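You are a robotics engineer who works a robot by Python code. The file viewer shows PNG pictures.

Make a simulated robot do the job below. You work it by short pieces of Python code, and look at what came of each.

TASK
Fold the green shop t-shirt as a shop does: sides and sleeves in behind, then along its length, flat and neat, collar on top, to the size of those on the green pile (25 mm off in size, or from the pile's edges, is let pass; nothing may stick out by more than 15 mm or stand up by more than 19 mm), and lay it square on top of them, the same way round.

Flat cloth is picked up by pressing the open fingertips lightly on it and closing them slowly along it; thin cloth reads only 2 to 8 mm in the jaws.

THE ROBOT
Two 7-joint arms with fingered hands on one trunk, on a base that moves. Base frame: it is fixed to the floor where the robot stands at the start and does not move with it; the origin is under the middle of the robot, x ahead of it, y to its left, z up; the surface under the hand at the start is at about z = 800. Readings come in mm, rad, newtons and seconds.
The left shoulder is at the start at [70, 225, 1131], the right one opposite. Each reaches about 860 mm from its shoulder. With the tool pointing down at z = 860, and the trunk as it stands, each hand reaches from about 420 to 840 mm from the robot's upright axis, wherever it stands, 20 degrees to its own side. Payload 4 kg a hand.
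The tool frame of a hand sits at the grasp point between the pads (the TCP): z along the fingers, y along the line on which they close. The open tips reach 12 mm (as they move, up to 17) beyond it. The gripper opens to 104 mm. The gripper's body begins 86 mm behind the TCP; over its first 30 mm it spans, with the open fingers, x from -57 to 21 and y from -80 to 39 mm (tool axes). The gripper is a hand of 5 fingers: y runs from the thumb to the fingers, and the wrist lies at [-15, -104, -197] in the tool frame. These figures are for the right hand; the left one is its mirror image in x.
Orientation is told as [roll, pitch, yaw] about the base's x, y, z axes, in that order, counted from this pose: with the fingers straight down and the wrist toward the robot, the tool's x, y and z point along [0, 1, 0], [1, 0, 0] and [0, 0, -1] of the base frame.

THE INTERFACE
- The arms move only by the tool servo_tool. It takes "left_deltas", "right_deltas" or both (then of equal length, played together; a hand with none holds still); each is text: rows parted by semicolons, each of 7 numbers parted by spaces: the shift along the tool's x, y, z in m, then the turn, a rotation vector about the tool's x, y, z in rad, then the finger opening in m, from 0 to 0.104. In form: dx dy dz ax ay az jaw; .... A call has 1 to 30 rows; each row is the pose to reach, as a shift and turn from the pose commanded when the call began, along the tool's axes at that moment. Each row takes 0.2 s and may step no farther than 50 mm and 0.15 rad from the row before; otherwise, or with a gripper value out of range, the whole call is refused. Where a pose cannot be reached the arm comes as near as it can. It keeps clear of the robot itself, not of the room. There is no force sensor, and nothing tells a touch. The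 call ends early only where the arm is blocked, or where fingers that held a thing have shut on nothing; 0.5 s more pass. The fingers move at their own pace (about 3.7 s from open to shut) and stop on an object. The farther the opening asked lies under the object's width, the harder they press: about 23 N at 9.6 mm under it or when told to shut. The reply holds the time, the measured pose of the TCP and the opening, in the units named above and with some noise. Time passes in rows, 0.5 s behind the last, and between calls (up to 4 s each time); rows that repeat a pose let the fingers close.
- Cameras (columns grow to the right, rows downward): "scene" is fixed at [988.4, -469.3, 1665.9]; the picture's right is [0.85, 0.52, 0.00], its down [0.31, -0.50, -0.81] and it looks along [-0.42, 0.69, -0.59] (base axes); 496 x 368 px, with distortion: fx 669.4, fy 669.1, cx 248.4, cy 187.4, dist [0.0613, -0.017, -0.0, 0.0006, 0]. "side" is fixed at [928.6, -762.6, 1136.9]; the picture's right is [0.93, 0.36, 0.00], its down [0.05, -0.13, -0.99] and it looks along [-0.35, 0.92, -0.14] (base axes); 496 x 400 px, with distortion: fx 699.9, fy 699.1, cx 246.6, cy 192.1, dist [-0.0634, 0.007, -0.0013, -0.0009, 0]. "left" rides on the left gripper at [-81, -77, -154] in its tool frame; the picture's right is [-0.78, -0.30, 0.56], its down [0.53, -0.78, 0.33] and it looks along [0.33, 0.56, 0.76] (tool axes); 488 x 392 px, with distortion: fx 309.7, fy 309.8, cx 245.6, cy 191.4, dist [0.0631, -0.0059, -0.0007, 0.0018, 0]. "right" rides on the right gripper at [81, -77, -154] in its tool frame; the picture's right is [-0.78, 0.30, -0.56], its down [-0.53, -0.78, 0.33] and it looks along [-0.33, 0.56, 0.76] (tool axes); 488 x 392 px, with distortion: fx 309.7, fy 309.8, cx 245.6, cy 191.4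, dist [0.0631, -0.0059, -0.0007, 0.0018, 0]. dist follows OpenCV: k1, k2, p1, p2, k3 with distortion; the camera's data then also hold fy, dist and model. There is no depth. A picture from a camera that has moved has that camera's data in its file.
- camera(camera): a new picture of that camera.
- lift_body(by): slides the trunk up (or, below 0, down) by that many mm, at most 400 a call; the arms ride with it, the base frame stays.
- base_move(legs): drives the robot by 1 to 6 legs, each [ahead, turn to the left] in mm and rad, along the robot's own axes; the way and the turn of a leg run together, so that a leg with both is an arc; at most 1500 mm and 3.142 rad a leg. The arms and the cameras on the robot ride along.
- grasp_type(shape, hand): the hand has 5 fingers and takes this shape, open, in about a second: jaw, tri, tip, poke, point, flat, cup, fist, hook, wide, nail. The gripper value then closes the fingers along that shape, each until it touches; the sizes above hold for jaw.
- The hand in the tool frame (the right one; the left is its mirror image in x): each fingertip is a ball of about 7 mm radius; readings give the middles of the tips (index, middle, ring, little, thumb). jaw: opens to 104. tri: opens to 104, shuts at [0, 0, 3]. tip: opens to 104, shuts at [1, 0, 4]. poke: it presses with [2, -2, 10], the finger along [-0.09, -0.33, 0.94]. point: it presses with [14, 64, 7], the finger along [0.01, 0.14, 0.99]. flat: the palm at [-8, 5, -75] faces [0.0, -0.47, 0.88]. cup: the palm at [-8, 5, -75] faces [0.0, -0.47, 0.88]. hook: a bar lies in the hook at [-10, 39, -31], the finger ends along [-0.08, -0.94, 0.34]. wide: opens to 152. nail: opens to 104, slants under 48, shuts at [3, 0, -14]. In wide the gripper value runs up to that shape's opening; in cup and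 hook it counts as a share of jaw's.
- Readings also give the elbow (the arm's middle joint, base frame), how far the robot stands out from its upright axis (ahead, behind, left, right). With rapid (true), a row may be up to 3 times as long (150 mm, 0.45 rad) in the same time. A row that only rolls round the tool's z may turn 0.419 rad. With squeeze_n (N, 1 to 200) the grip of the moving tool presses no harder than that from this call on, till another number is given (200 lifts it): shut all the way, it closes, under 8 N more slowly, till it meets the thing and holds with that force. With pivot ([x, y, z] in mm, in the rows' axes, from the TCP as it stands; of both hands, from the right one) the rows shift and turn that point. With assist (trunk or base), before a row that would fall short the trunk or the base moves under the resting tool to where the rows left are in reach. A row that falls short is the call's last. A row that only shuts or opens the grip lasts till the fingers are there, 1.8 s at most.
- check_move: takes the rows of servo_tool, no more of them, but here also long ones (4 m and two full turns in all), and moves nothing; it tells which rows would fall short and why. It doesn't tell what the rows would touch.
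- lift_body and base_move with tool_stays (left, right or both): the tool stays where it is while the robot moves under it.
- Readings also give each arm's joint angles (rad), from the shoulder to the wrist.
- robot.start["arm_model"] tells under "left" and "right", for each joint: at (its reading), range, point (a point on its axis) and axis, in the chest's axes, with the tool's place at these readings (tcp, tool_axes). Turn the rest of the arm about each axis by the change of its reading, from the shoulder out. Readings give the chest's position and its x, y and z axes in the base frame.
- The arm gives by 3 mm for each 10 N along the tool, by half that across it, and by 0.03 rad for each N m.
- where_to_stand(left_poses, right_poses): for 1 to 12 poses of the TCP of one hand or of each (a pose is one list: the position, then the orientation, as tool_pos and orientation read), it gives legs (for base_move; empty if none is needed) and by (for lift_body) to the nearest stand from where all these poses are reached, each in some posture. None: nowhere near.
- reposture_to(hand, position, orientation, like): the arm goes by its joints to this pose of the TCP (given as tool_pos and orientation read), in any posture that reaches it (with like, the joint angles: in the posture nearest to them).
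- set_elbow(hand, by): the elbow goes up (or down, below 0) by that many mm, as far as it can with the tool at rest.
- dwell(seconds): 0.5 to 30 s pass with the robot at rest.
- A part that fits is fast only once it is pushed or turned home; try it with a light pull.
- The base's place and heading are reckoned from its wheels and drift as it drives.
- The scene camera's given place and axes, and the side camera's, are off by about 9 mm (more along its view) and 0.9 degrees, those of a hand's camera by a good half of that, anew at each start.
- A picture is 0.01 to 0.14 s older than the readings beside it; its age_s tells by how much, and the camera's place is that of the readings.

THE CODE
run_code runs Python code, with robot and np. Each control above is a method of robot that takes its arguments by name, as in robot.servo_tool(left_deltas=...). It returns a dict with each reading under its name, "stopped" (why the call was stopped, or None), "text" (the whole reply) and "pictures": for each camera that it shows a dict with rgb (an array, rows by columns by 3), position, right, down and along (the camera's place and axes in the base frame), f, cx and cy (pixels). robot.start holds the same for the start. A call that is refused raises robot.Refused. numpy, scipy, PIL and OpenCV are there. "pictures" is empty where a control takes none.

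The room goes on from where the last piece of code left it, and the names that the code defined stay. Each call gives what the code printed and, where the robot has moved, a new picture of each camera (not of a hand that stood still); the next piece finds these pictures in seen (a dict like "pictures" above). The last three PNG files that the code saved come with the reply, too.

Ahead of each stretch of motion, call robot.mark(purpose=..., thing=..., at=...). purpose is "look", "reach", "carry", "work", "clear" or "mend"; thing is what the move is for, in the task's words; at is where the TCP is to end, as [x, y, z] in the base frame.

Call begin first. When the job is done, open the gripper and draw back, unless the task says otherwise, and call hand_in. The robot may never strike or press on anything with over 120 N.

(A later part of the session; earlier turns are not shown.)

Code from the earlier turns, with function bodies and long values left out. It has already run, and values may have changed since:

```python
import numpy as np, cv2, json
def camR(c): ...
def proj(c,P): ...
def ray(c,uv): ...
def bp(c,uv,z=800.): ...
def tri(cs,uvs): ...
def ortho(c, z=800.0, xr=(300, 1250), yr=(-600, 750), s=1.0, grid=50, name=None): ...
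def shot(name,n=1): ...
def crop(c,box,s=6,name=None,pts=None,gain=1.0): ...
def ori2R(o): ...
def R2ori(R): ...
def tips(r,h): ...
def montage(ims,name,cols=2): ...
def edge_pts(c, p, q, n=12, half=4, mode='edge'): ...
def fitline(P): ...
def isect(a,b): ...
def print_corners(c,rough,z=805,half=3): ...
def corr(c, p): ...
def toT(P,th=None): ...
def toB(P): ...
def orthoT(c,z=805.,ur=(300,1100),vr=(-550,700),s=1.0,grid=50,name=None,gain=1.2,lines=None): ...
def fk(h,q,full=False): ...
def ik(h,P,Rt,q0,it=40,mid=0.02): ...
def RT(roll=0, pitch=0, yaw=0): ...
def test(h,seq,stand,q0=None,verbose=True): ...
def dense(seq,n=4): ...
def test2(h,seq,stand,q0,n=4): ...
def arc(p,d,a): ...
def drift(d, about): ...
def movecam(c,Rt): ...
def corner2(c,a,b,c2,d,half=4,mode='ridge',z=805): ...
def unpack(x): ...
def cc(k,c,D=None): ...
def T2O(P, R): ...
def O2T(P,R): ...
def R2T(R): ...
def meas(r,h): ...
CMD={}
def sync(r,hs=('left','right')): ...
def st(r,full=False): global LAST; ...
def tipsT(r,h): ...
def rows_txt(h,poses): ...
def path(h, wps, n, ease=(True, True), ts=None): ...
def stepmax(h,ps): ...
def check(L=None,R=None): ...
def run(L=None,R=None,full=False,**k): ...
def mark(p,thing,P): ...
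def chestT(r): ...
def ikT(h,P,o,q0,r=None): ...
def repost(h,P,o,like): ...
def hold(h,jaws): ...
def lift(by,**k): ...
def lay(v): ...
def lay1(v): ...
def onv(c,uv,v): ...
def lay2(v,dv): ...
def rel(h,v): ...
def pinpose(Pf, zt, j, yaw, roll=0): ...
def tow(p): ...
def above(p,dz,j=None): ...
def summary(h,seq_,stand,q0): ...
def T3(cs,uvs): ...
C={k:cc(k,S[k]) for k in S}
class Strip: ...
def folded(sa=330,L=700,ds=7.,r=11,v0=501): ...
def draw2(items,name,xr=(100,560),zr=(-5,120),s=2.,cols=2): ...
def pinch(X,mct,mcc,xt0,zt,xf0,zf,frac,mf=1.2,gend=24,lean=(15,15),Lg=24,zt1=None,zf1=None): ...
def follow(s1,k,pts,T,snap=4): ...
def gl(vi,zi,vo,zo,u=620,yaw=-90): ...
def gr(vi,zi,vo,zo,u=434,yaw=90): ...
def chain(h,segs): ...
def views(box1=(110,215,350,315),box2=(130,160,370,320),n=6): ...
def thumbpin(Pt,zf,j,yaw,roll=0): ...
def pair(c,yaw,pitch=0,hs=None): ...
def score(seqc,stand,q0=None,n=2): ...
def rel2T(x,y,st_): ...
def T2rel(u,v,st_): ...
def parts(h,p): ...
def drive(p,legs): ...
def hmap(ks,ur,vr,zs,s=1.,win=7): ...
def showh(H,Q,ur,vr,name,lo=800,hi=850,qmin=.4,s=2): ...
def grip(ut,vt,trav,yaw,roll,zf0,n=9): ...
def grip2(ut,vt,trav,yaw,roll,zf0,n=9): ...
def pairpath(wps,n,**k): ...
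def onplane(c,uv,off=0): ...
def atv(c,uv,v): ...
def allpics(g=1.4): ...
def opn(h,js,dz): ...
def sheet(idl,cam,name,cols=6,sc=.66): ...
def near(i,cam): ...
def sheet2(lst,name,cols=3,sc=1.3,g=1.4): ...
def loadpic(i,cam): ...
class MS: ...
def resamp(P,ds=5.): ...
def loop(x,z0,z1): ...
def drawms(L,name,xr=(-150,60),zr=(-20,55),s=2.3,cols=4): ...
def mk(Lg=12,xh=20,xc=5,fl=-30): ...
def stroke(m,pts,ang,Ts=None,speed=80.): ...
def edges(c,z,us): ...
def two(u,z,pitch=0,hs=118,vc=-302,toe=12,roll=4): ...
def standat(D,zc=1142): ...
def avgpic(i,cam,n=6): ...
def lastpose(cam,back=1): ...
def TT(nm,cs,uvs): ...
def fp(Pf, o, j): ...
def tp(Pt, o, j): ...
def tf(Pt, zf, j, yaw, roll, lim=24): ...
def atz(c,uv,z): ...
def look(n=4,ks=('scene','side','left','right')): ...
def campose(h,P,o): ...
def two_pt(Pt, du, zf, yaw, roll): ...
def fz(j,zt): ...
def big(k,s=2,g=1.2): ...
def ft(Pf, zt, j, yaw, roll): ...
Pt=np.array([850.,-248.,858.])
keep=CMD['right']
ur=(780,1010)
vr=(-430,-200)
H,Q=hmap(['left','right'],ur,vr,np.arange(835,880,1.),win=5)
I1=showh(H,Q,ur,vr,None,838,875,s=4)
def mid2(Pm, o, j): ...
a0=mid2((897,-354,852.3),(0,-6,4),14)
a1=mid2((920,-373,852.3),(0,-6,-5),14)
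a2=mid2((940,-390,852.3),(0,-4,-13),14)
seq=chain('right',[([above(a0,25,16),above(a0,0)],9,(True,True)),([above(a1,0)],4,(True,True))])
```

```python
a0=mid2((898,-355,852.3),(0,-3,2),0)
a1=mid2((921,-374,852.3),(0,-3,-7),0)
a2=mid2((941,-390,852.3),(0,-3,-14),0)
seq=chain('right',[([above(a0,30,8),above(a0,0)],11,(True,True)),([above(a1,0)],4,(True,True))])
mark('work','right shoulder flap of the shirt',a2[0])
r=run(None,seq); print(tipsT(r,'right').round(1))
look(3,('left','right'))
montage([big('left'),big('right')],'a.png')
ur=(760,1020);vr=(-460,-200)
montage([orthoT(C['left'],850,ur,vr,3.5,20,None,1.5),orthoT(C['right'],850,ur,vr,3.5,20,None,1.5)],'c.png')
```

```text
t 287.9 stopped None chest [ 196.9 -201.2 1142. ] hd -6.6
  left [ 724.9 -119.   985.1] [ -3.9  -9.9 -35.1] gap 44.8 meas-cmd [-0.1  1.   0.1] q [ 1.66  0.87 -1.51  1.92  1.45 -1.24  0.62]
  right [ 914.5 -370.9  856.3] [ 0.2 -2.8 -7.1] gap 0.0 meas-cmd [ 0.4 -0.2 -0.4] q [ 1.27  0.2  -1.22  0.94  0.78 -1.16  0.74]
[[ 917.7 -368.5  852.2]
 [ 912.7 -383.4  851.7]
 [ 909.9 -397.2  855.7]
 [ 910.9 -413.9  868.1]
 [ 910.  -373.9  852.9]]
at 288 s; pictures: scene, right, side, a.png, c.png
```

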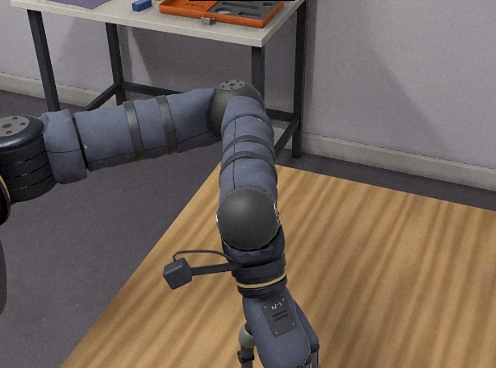

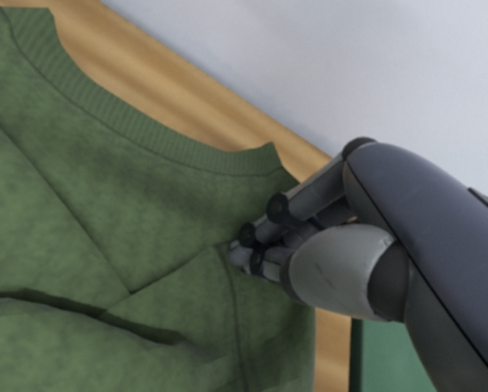

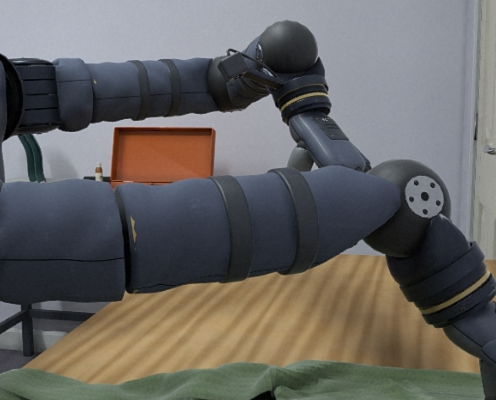

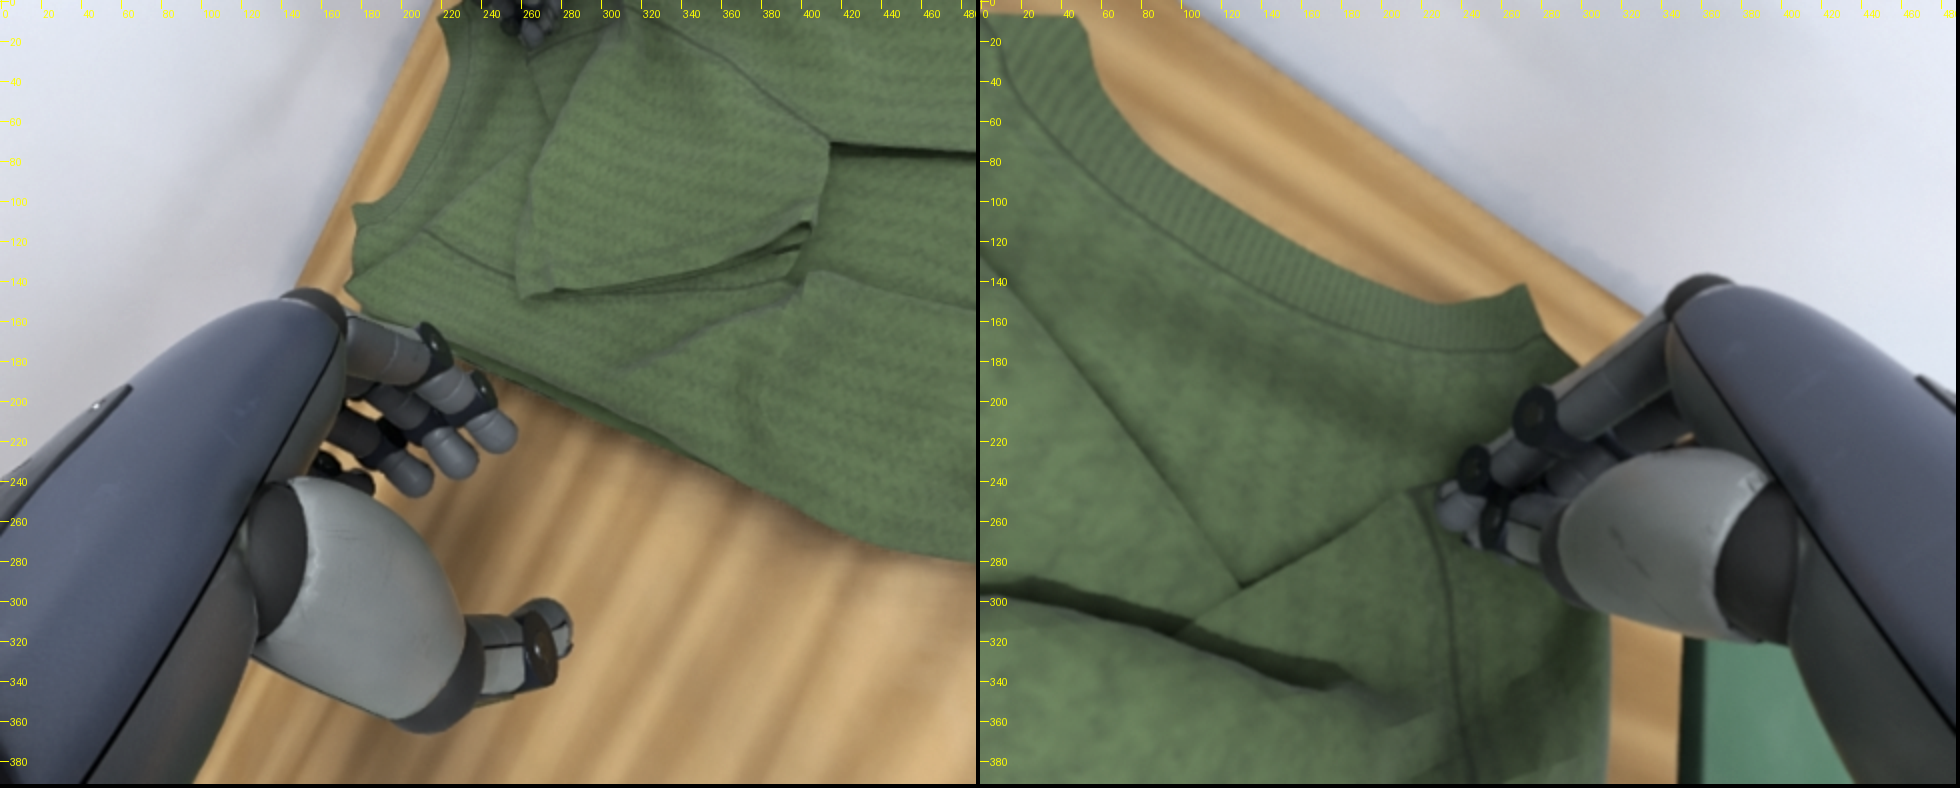

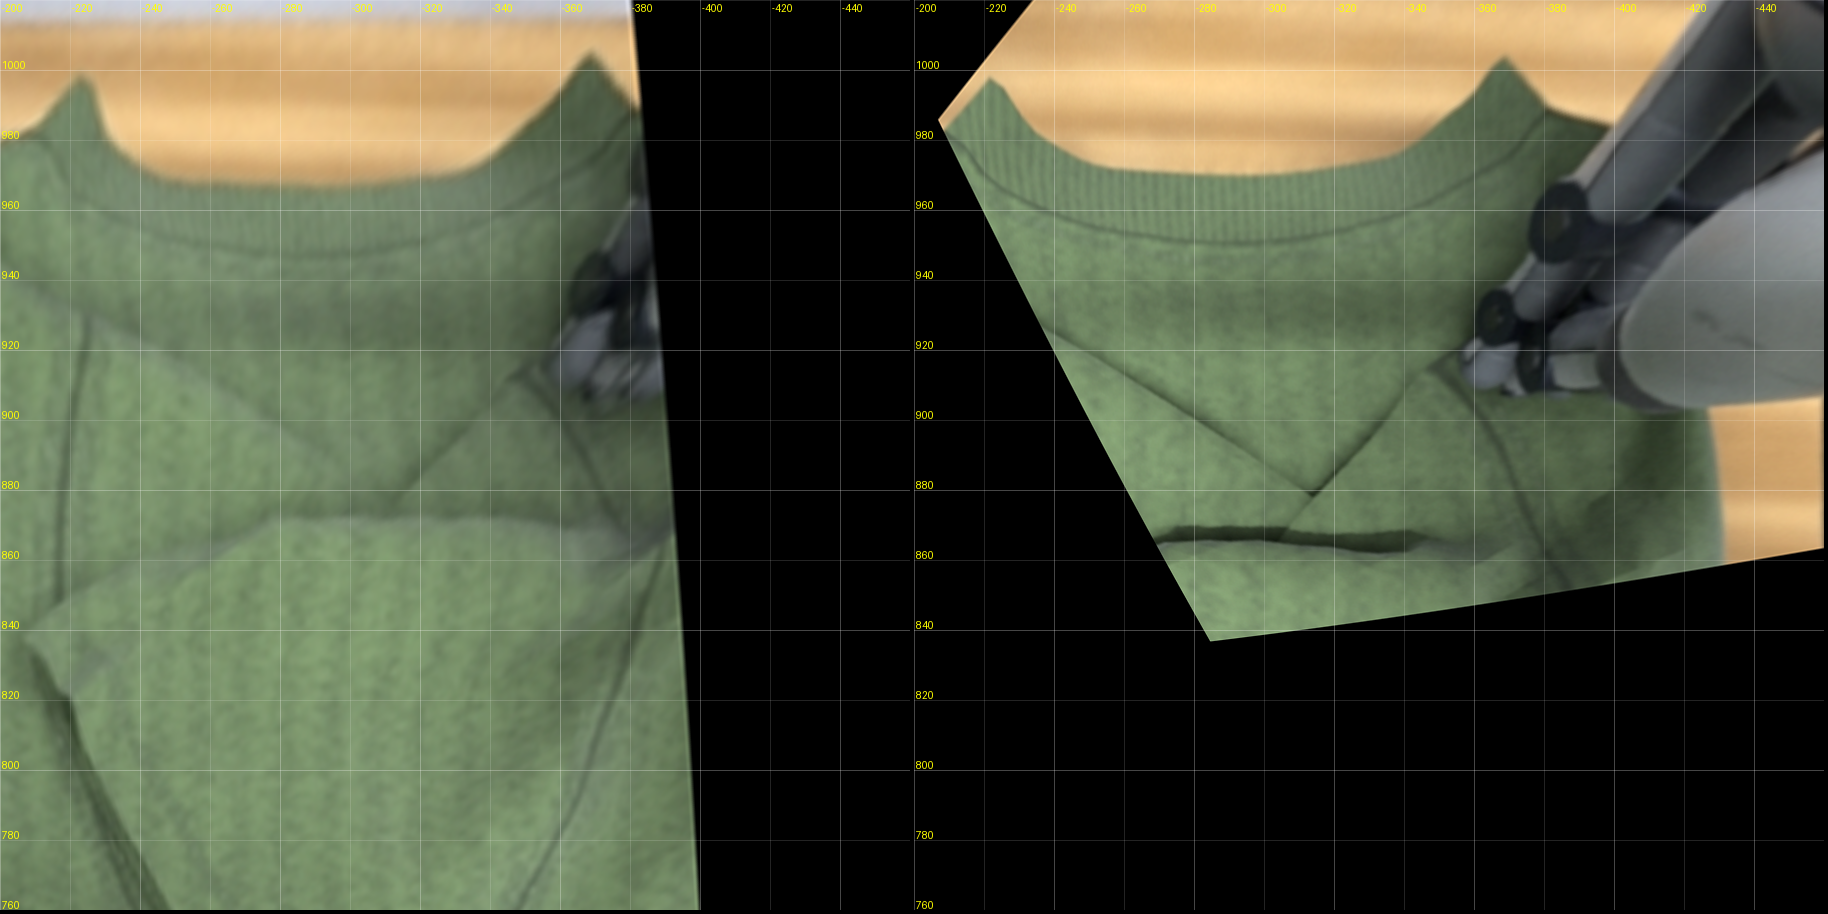

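```python
a1b=mid2((924,-376.5,851.2),(0,-3,-8),0)
a2=mid2((947,-397,851.2),(0,-3,-15),0)
seq=path('right',[above(a1b,0),above(a2,0)],6)
r=run(None,seq); print(tipsT(r,'right').round(1))
look(3,('left','right'))
montage([big('left'),big('right')],'a.png')
ur=(760,1020);vr=(-460,-200)
montage([orthoT(C['left'],850,ur,vr,3.5,20,None,1.5),orthoT(C['right'],850,ur,vr,3.5,20,None,1.5)],'c.png')
```

```text
t 289.9 stopped None chest [ 196.9 -201.1 1142. ] hd -6.6
  left [ 724.9 -119.   985.1] [ -3.9  -9.9 -35.1] gap 44.8 meas-cmd [-0.1  1.   0.1] q [ 1.66  0.87 -1.51  1.92  1.45 -1.24  0.62]
  right [ 941.3 -392.9  855.8] [  0.4  -3.2 -15.2] gap 0.0 meas-cmd [ 0.7 -0.2  0.2] q [ 1.31  0.11 -1.2   0.69  0.76 -1.12  0.76]
[[ 942.9 -385.3  852.5]
 [ 937.7 -405.1  851.1]
 [ 933.  -418.4  855.1]
 [ 931.7 -435.1  867.4]
 [ 942.2 -395.3  853.5]]
at 290 s; pictures: scene, right, side, a.png, c.png
```

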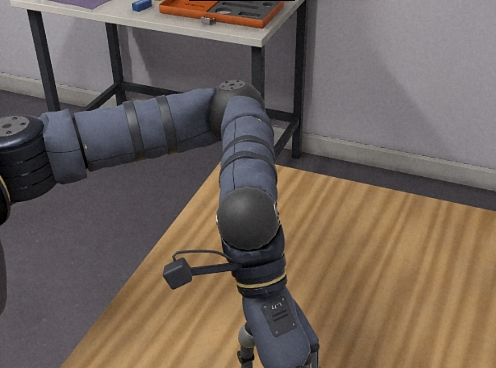

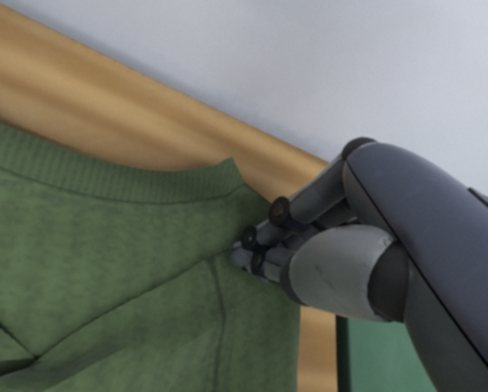

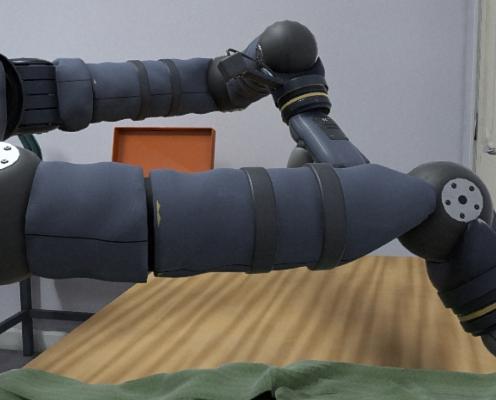

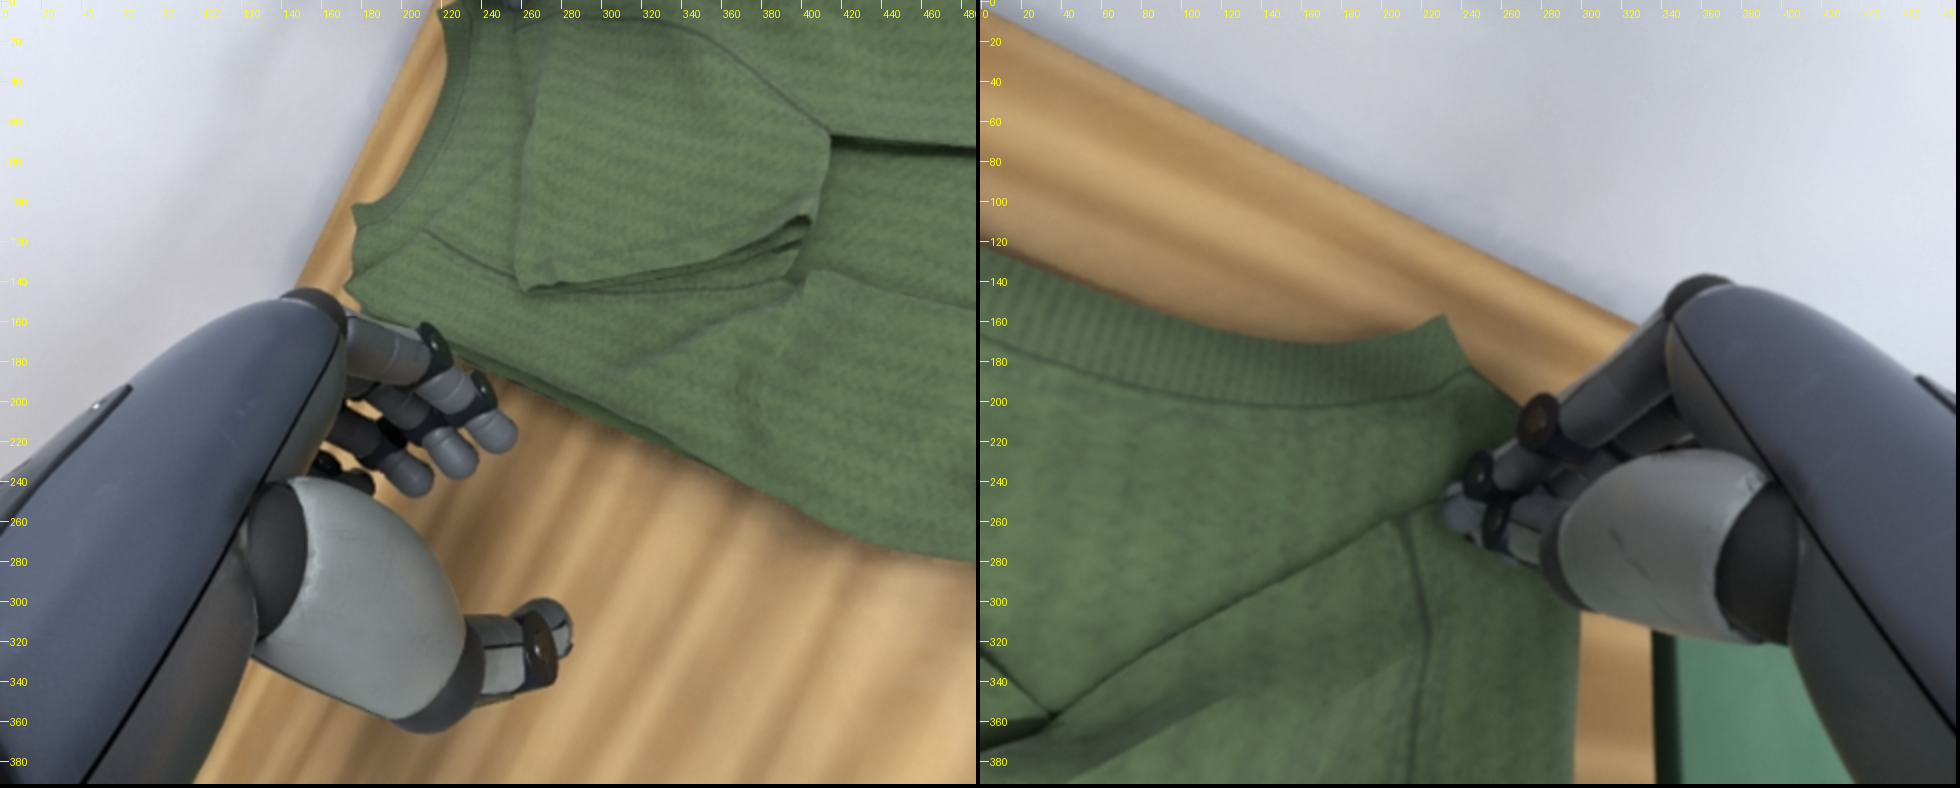

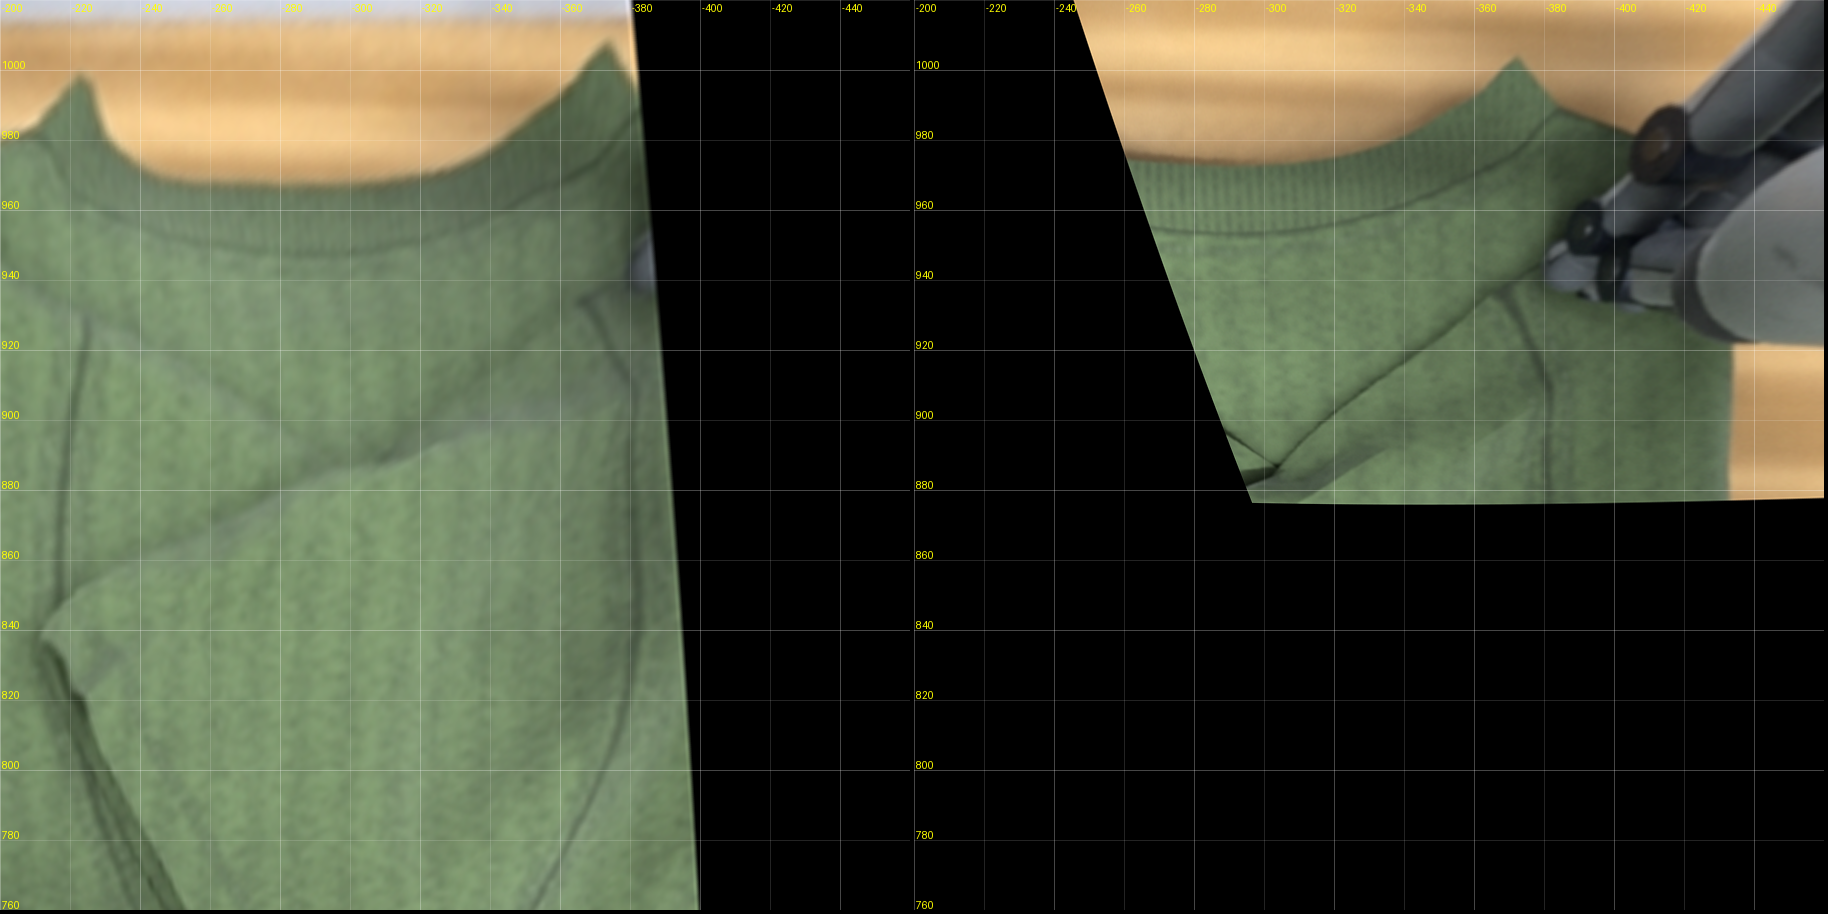

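```python
a3=mid2((953,-401,851.3),(0,-3,-16),0)
seq=chain('right',[([above(a3,0)],2,(True,True)),([(a3[0]+[-6,2,30],(0,0,-14),4),((850,-393,965),(2,-2,0),35),((745,-393,1035),(4,-10,10),60)],13,(True,True))])
Lr=path('left',[((745,-197,1035),(-4,-10,-10),60)],len(seq)-4); Lr=hold('left',[46]*4)+Lr
mark('clear','right shoulder flap of the shirt',(745,-393,1035))
r=run(Lr,seq)
look(4)
C12=dict(C)
ur=(560,1030);vr=(-500,-100)
montage([orthoT(C['left'],848,ur,vr,2,50,None,1.3),orthoT(C['right'],848,ur,vr,2,50,None,1.3)],'c.png')
ur=(590,1020);vr=(-470,-140)
H,Q=hmap(['left','right'],ur,vr,np.arange(800,880,1.),win=5)
showh(H,Q,ur,vr,'a.png',835,875,s=3)
```

```text
t 293.3 stopped None chest [ 196.8 -201.5 1142.6] hd -6.6
  left [ 745.3 -196.7 1035. ] [ -3.8 -10.1 -10. ] gap 58.5 meas-cmd [ 0.3  0.3 -0. ] q [ 1.79  0.57 -1.53  1.77  1.38 -1.45  1.2 ]
  right [ 744.9 -393.6 1034.6] [ 4.1 -9.7  9.9] gap 61.0 meas-cmd [-0.1 -0.6 -0.4] q [ 1.42  0.61 -1.04  1.69  1.23 -1.61  0.7 ]
at 293 s; pictures: scene, right, left, side, c.png, a.png
```

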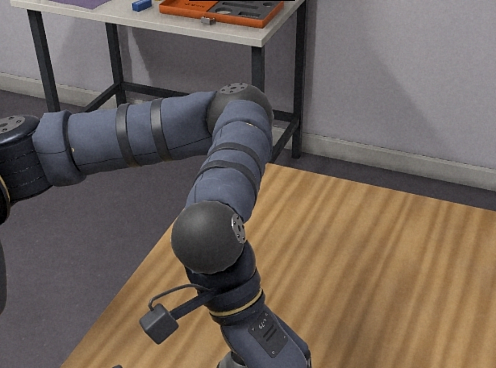

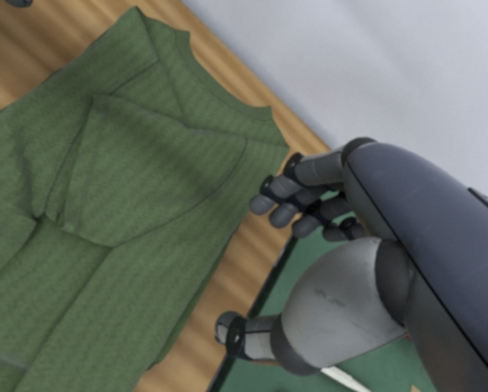

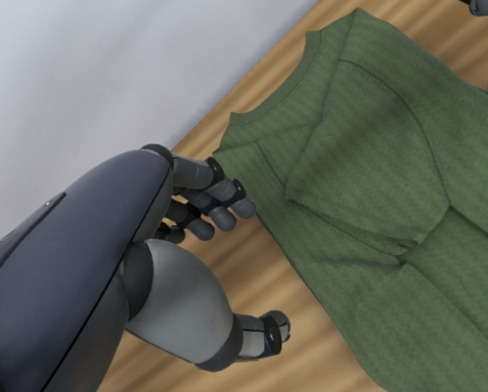

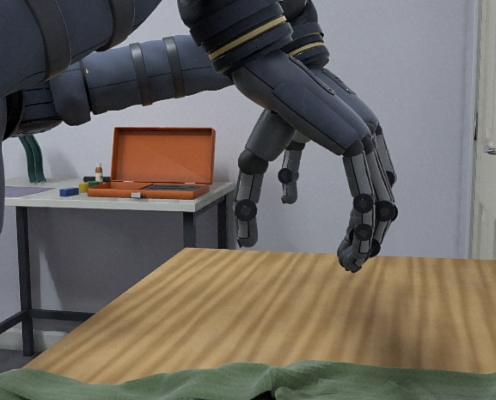

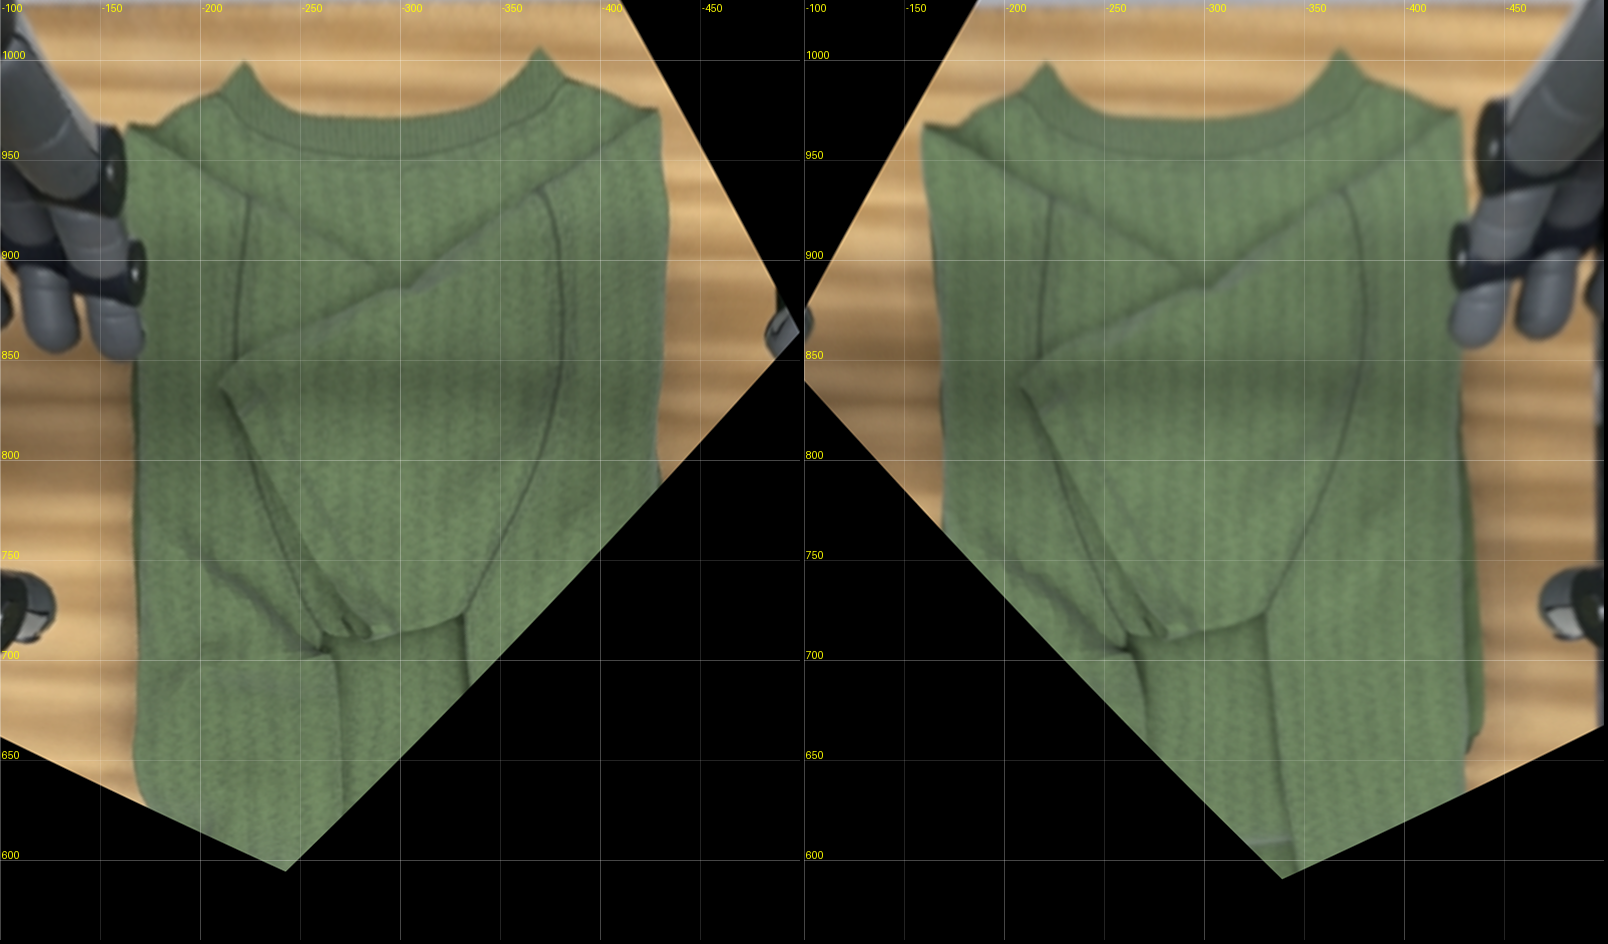

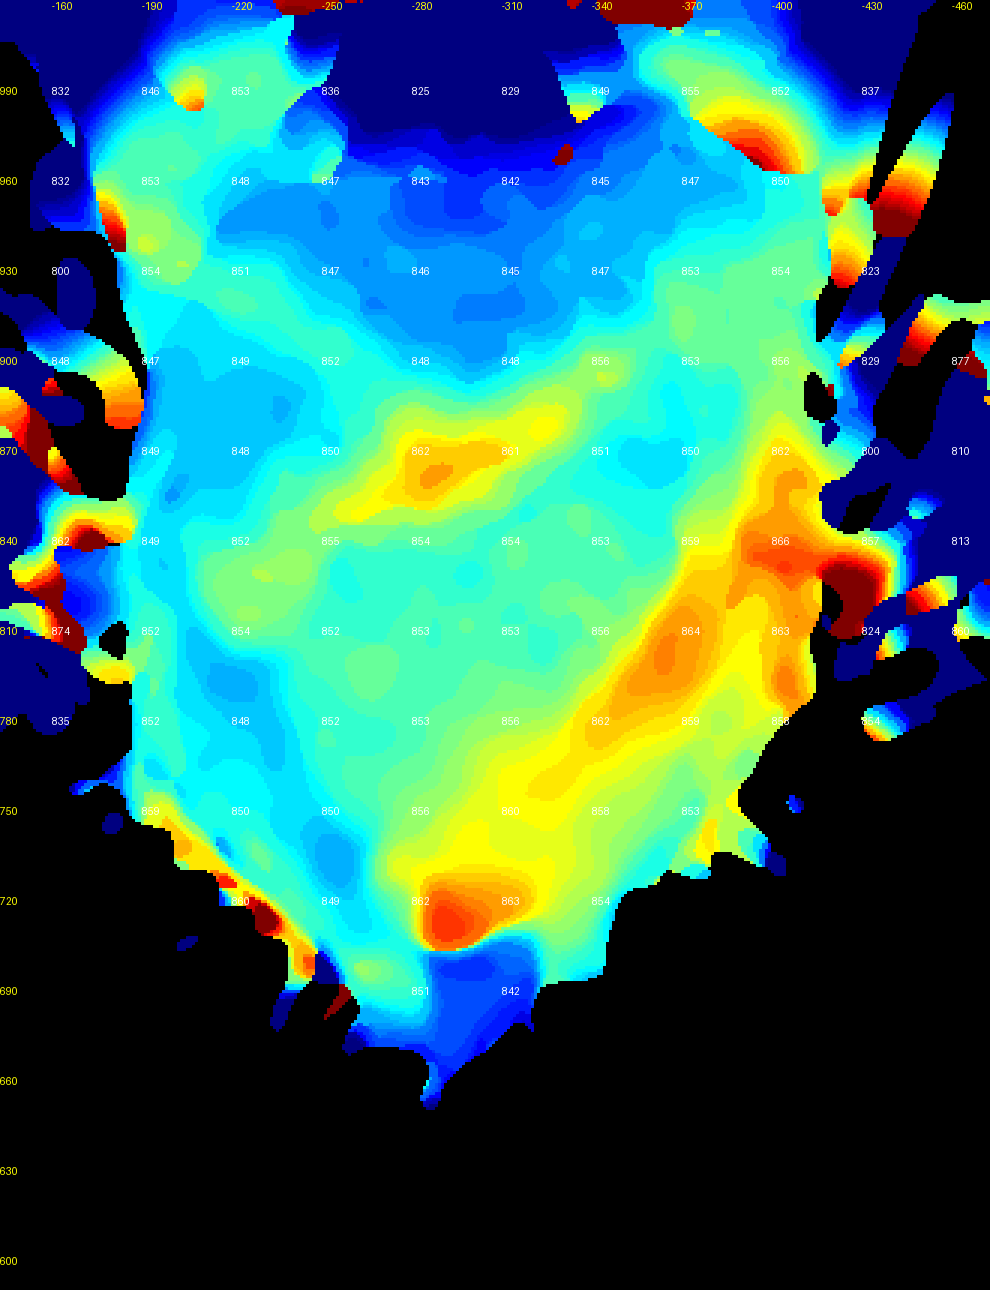

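```python
mark('reach','hem of the shirt',(490,-266,1035))
r=robot.base_move(legs=[[-257,0]]); st(r); sync(r)
look(4)
montage([big('left'),big('right')],'a.png')
ur=(280,780);vr=(-520,-80)
montage([orthoT(C['left'],808,ur,vr,2,50,None,1.3),orthoT(C['right'],808,ur,vr,2,50,None,1.3)],'c.png')
print(CMD)
```

```text
t 295.5 stopped None chest [ -62.2 -168.2 1142.7] hd -6.9
  left [ 486.3 -163.  1035.5] [ -3.8 -10.1 -10. ] gap 58.5 meas-cmd [-258.7   34.     0.5] q [ 1.79  0.57 -1.53  1.77  1.38 -1.44  1.2 ]
  right [ 486.3 -359.9 1035. ] [ 4.  -9.7  9.9] gap 61.0 meas-cmd [-258.7   33.1   -0. ] q [ 1.43  0.61 -1.05  1.69  1.23 -1.61  0.7 ]
{'left': [array([ 486.288, -162.977, 1035.5  ]), array([[ 0.162,  0.97 , -0.184],
       [ 0.985, -0.171, -0.035],
       [-0.065, -0.175, -0.982]]), 60.0], 'right': [array([ 486.256, -359.928, 1035.   ]), array([[-0.16 ,  0.971, -0.177],
       [ 0.985,  0.169,  0.04 ],
       [ 0.069, -0.168, -0.983]]), 60.0]}
at 296 s; pictures: scene, right, left, side, a.png, c.png
```

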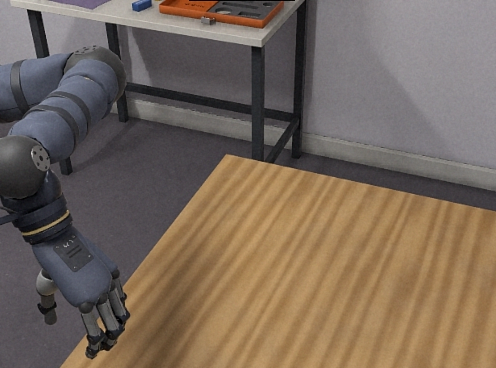

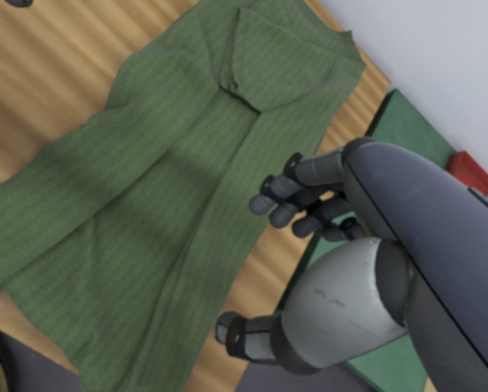

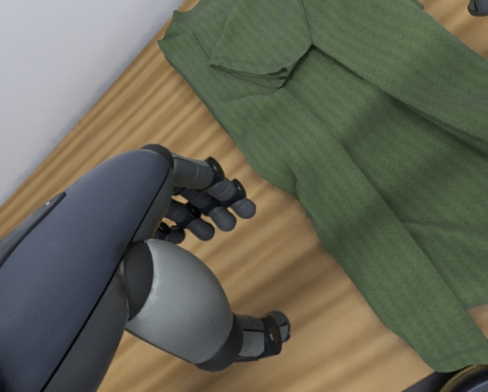

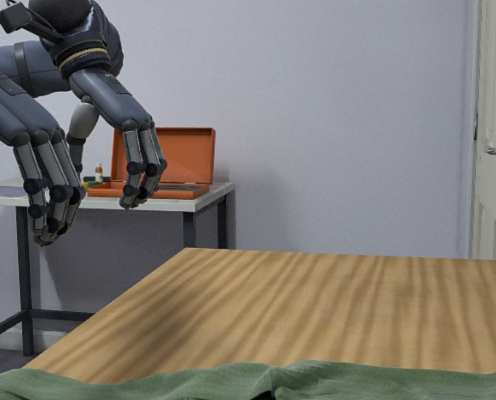

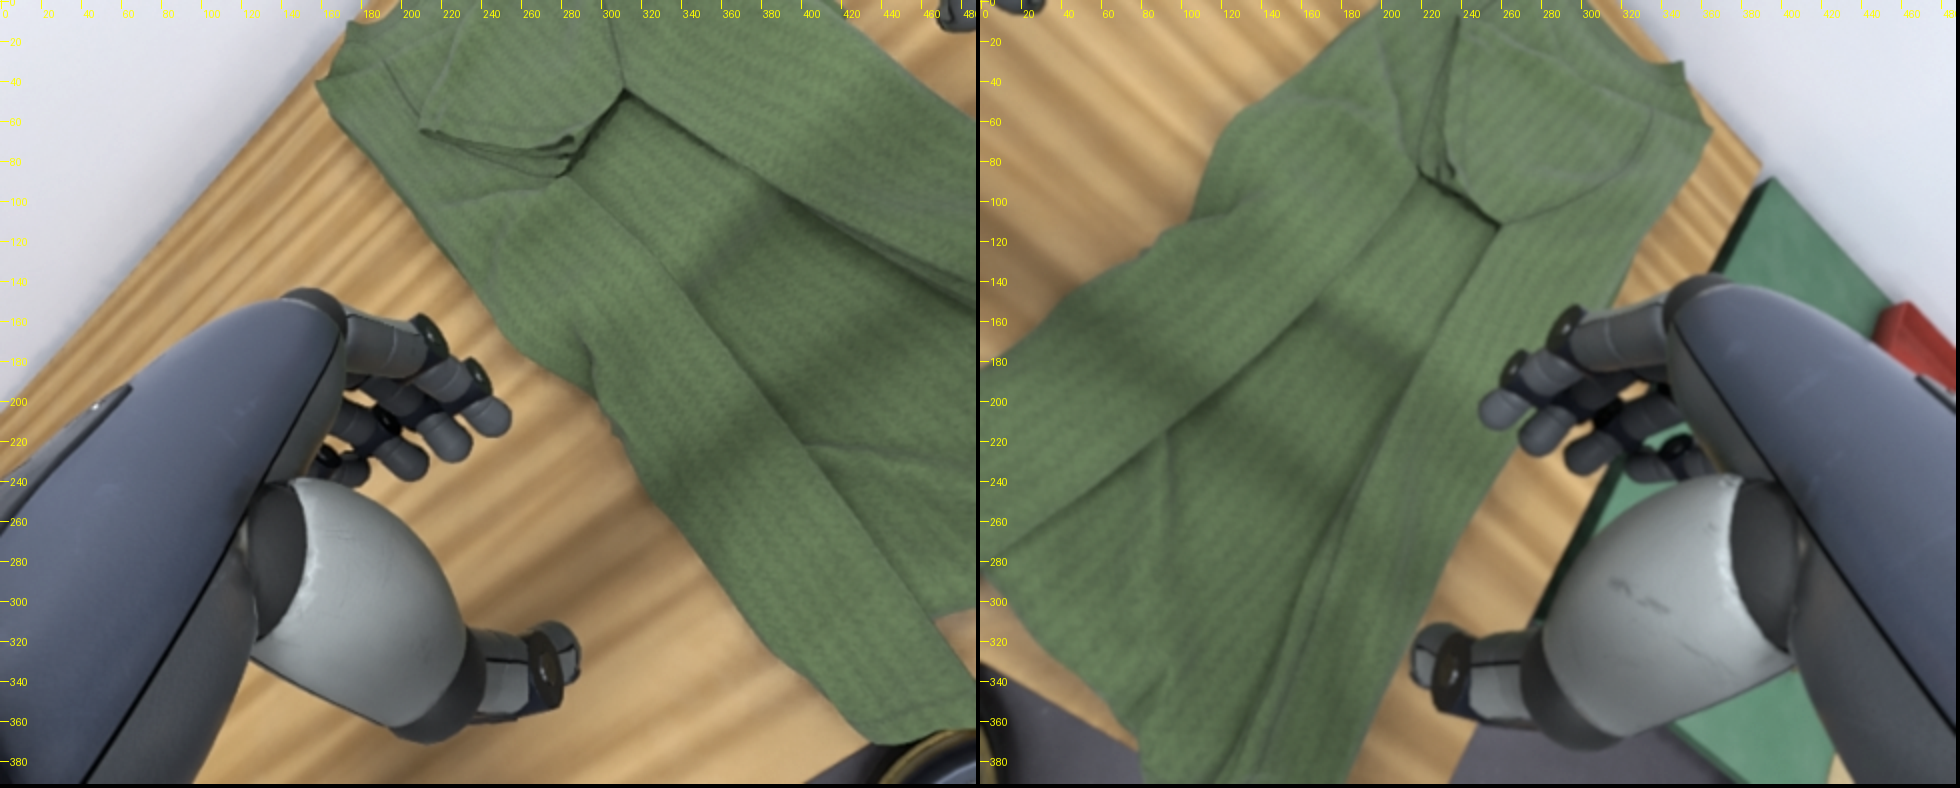

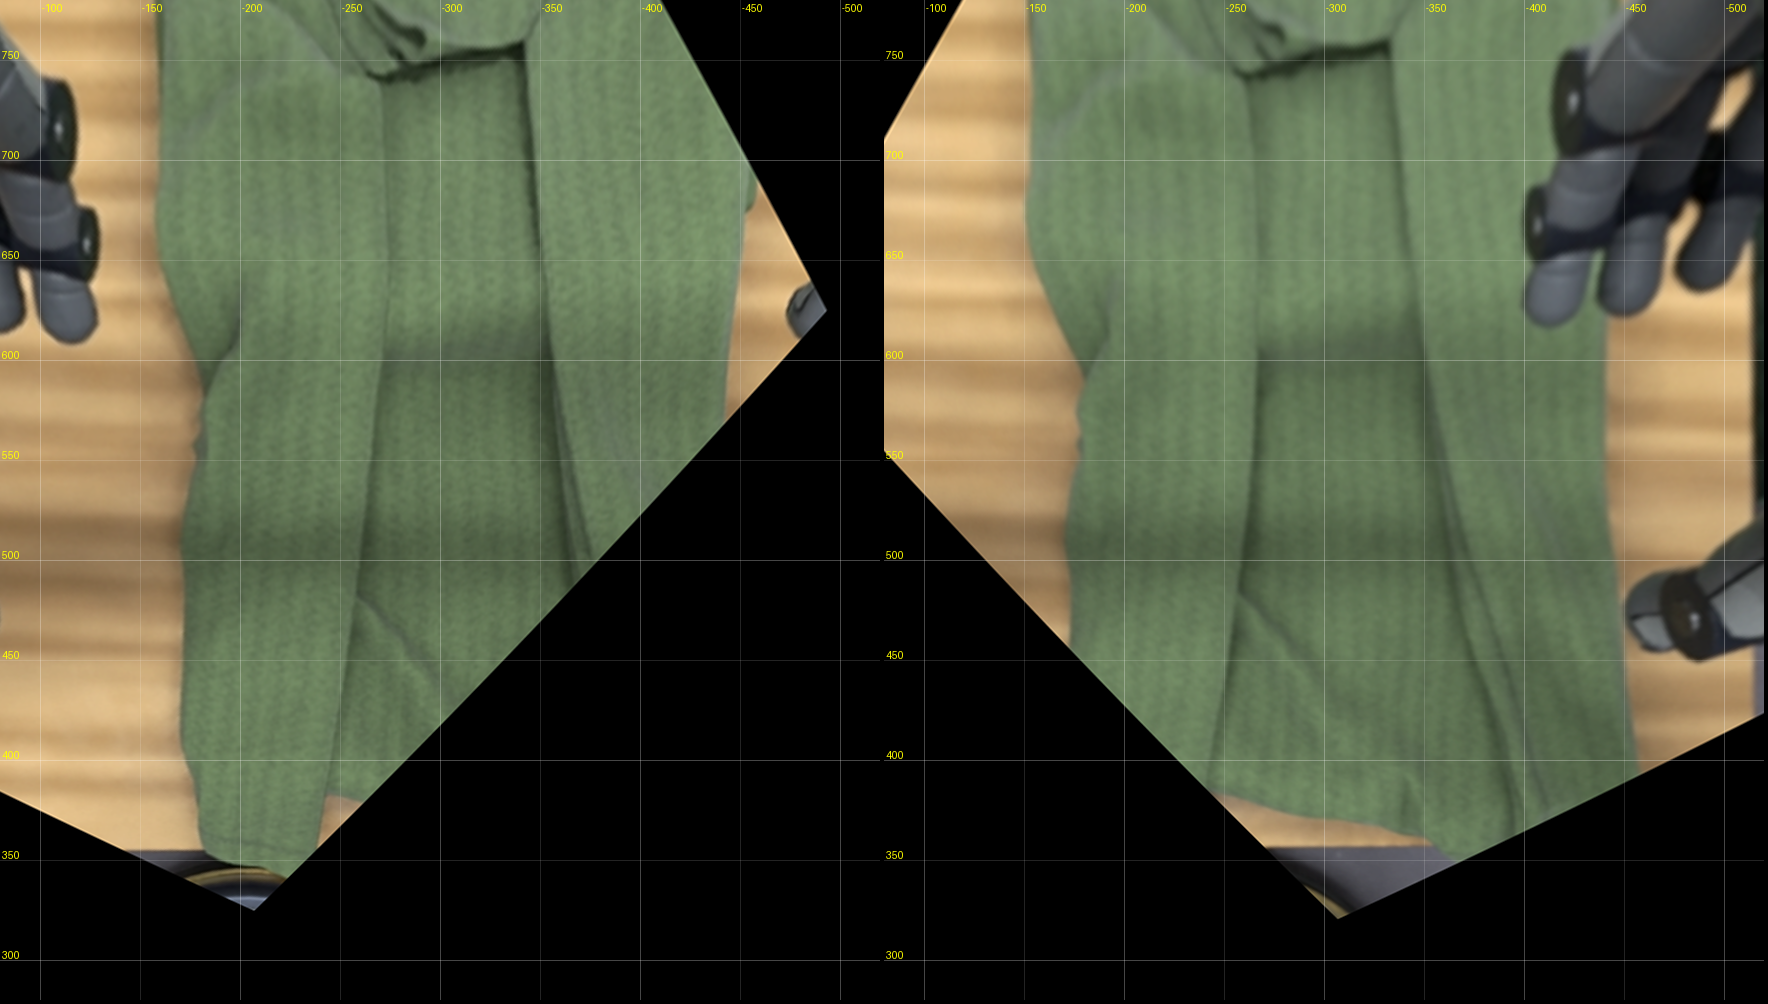

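```python
Lr=path('left',[((385,-195,965),(-4,-12,-12),60)],8)
Rr=path('right',[((385,-410,965),(4,-12,12),60)],8)
mark('reach','hem of the shirt',(385,-300,965))
r=run(Lr,Rr)
look(4)
C13=dict(C)
montage([big('left'),big('right')],'a.png')
ur=(270,640);vr=(-500,-130)
montage([orthoT(C['left'],806,ur,vr,2.6,20,None,1.5),orthoT(C['right'],806,ur,vr,2.6,20,None,1.5)],'c.png')
H,Q=hmap(['left','right'],ur,vr,np.arange(770,860,1.),win=5)
showh(H,Q,ur,vr,'b.png',795,835,s=3)
```

```text
t 297.5 stopped None chest [ -61.1 -168.5 1143.4] hd -6.9
  left [ 385.8 -195.   964.2] [ -3.9 -12.1 -12. ] gap 58.5 meas-cmd [ 0.8  0.  -0.8] q [ 1.7   0.52 -1.6   2.08  1.26 -1.45  1.53]
  right [ 385.4 -410.3  964.6] [  3.8 -11.8  11.9] gap 61.0 meas-cmd [ 0.4 -0.3 -0.4] q [ 1.2   0.94 -1.01  2.09  1.25 -1.53  0.74]
at 298 s; pictures: scene, right, left, side, a.png, c.png, b.png
```

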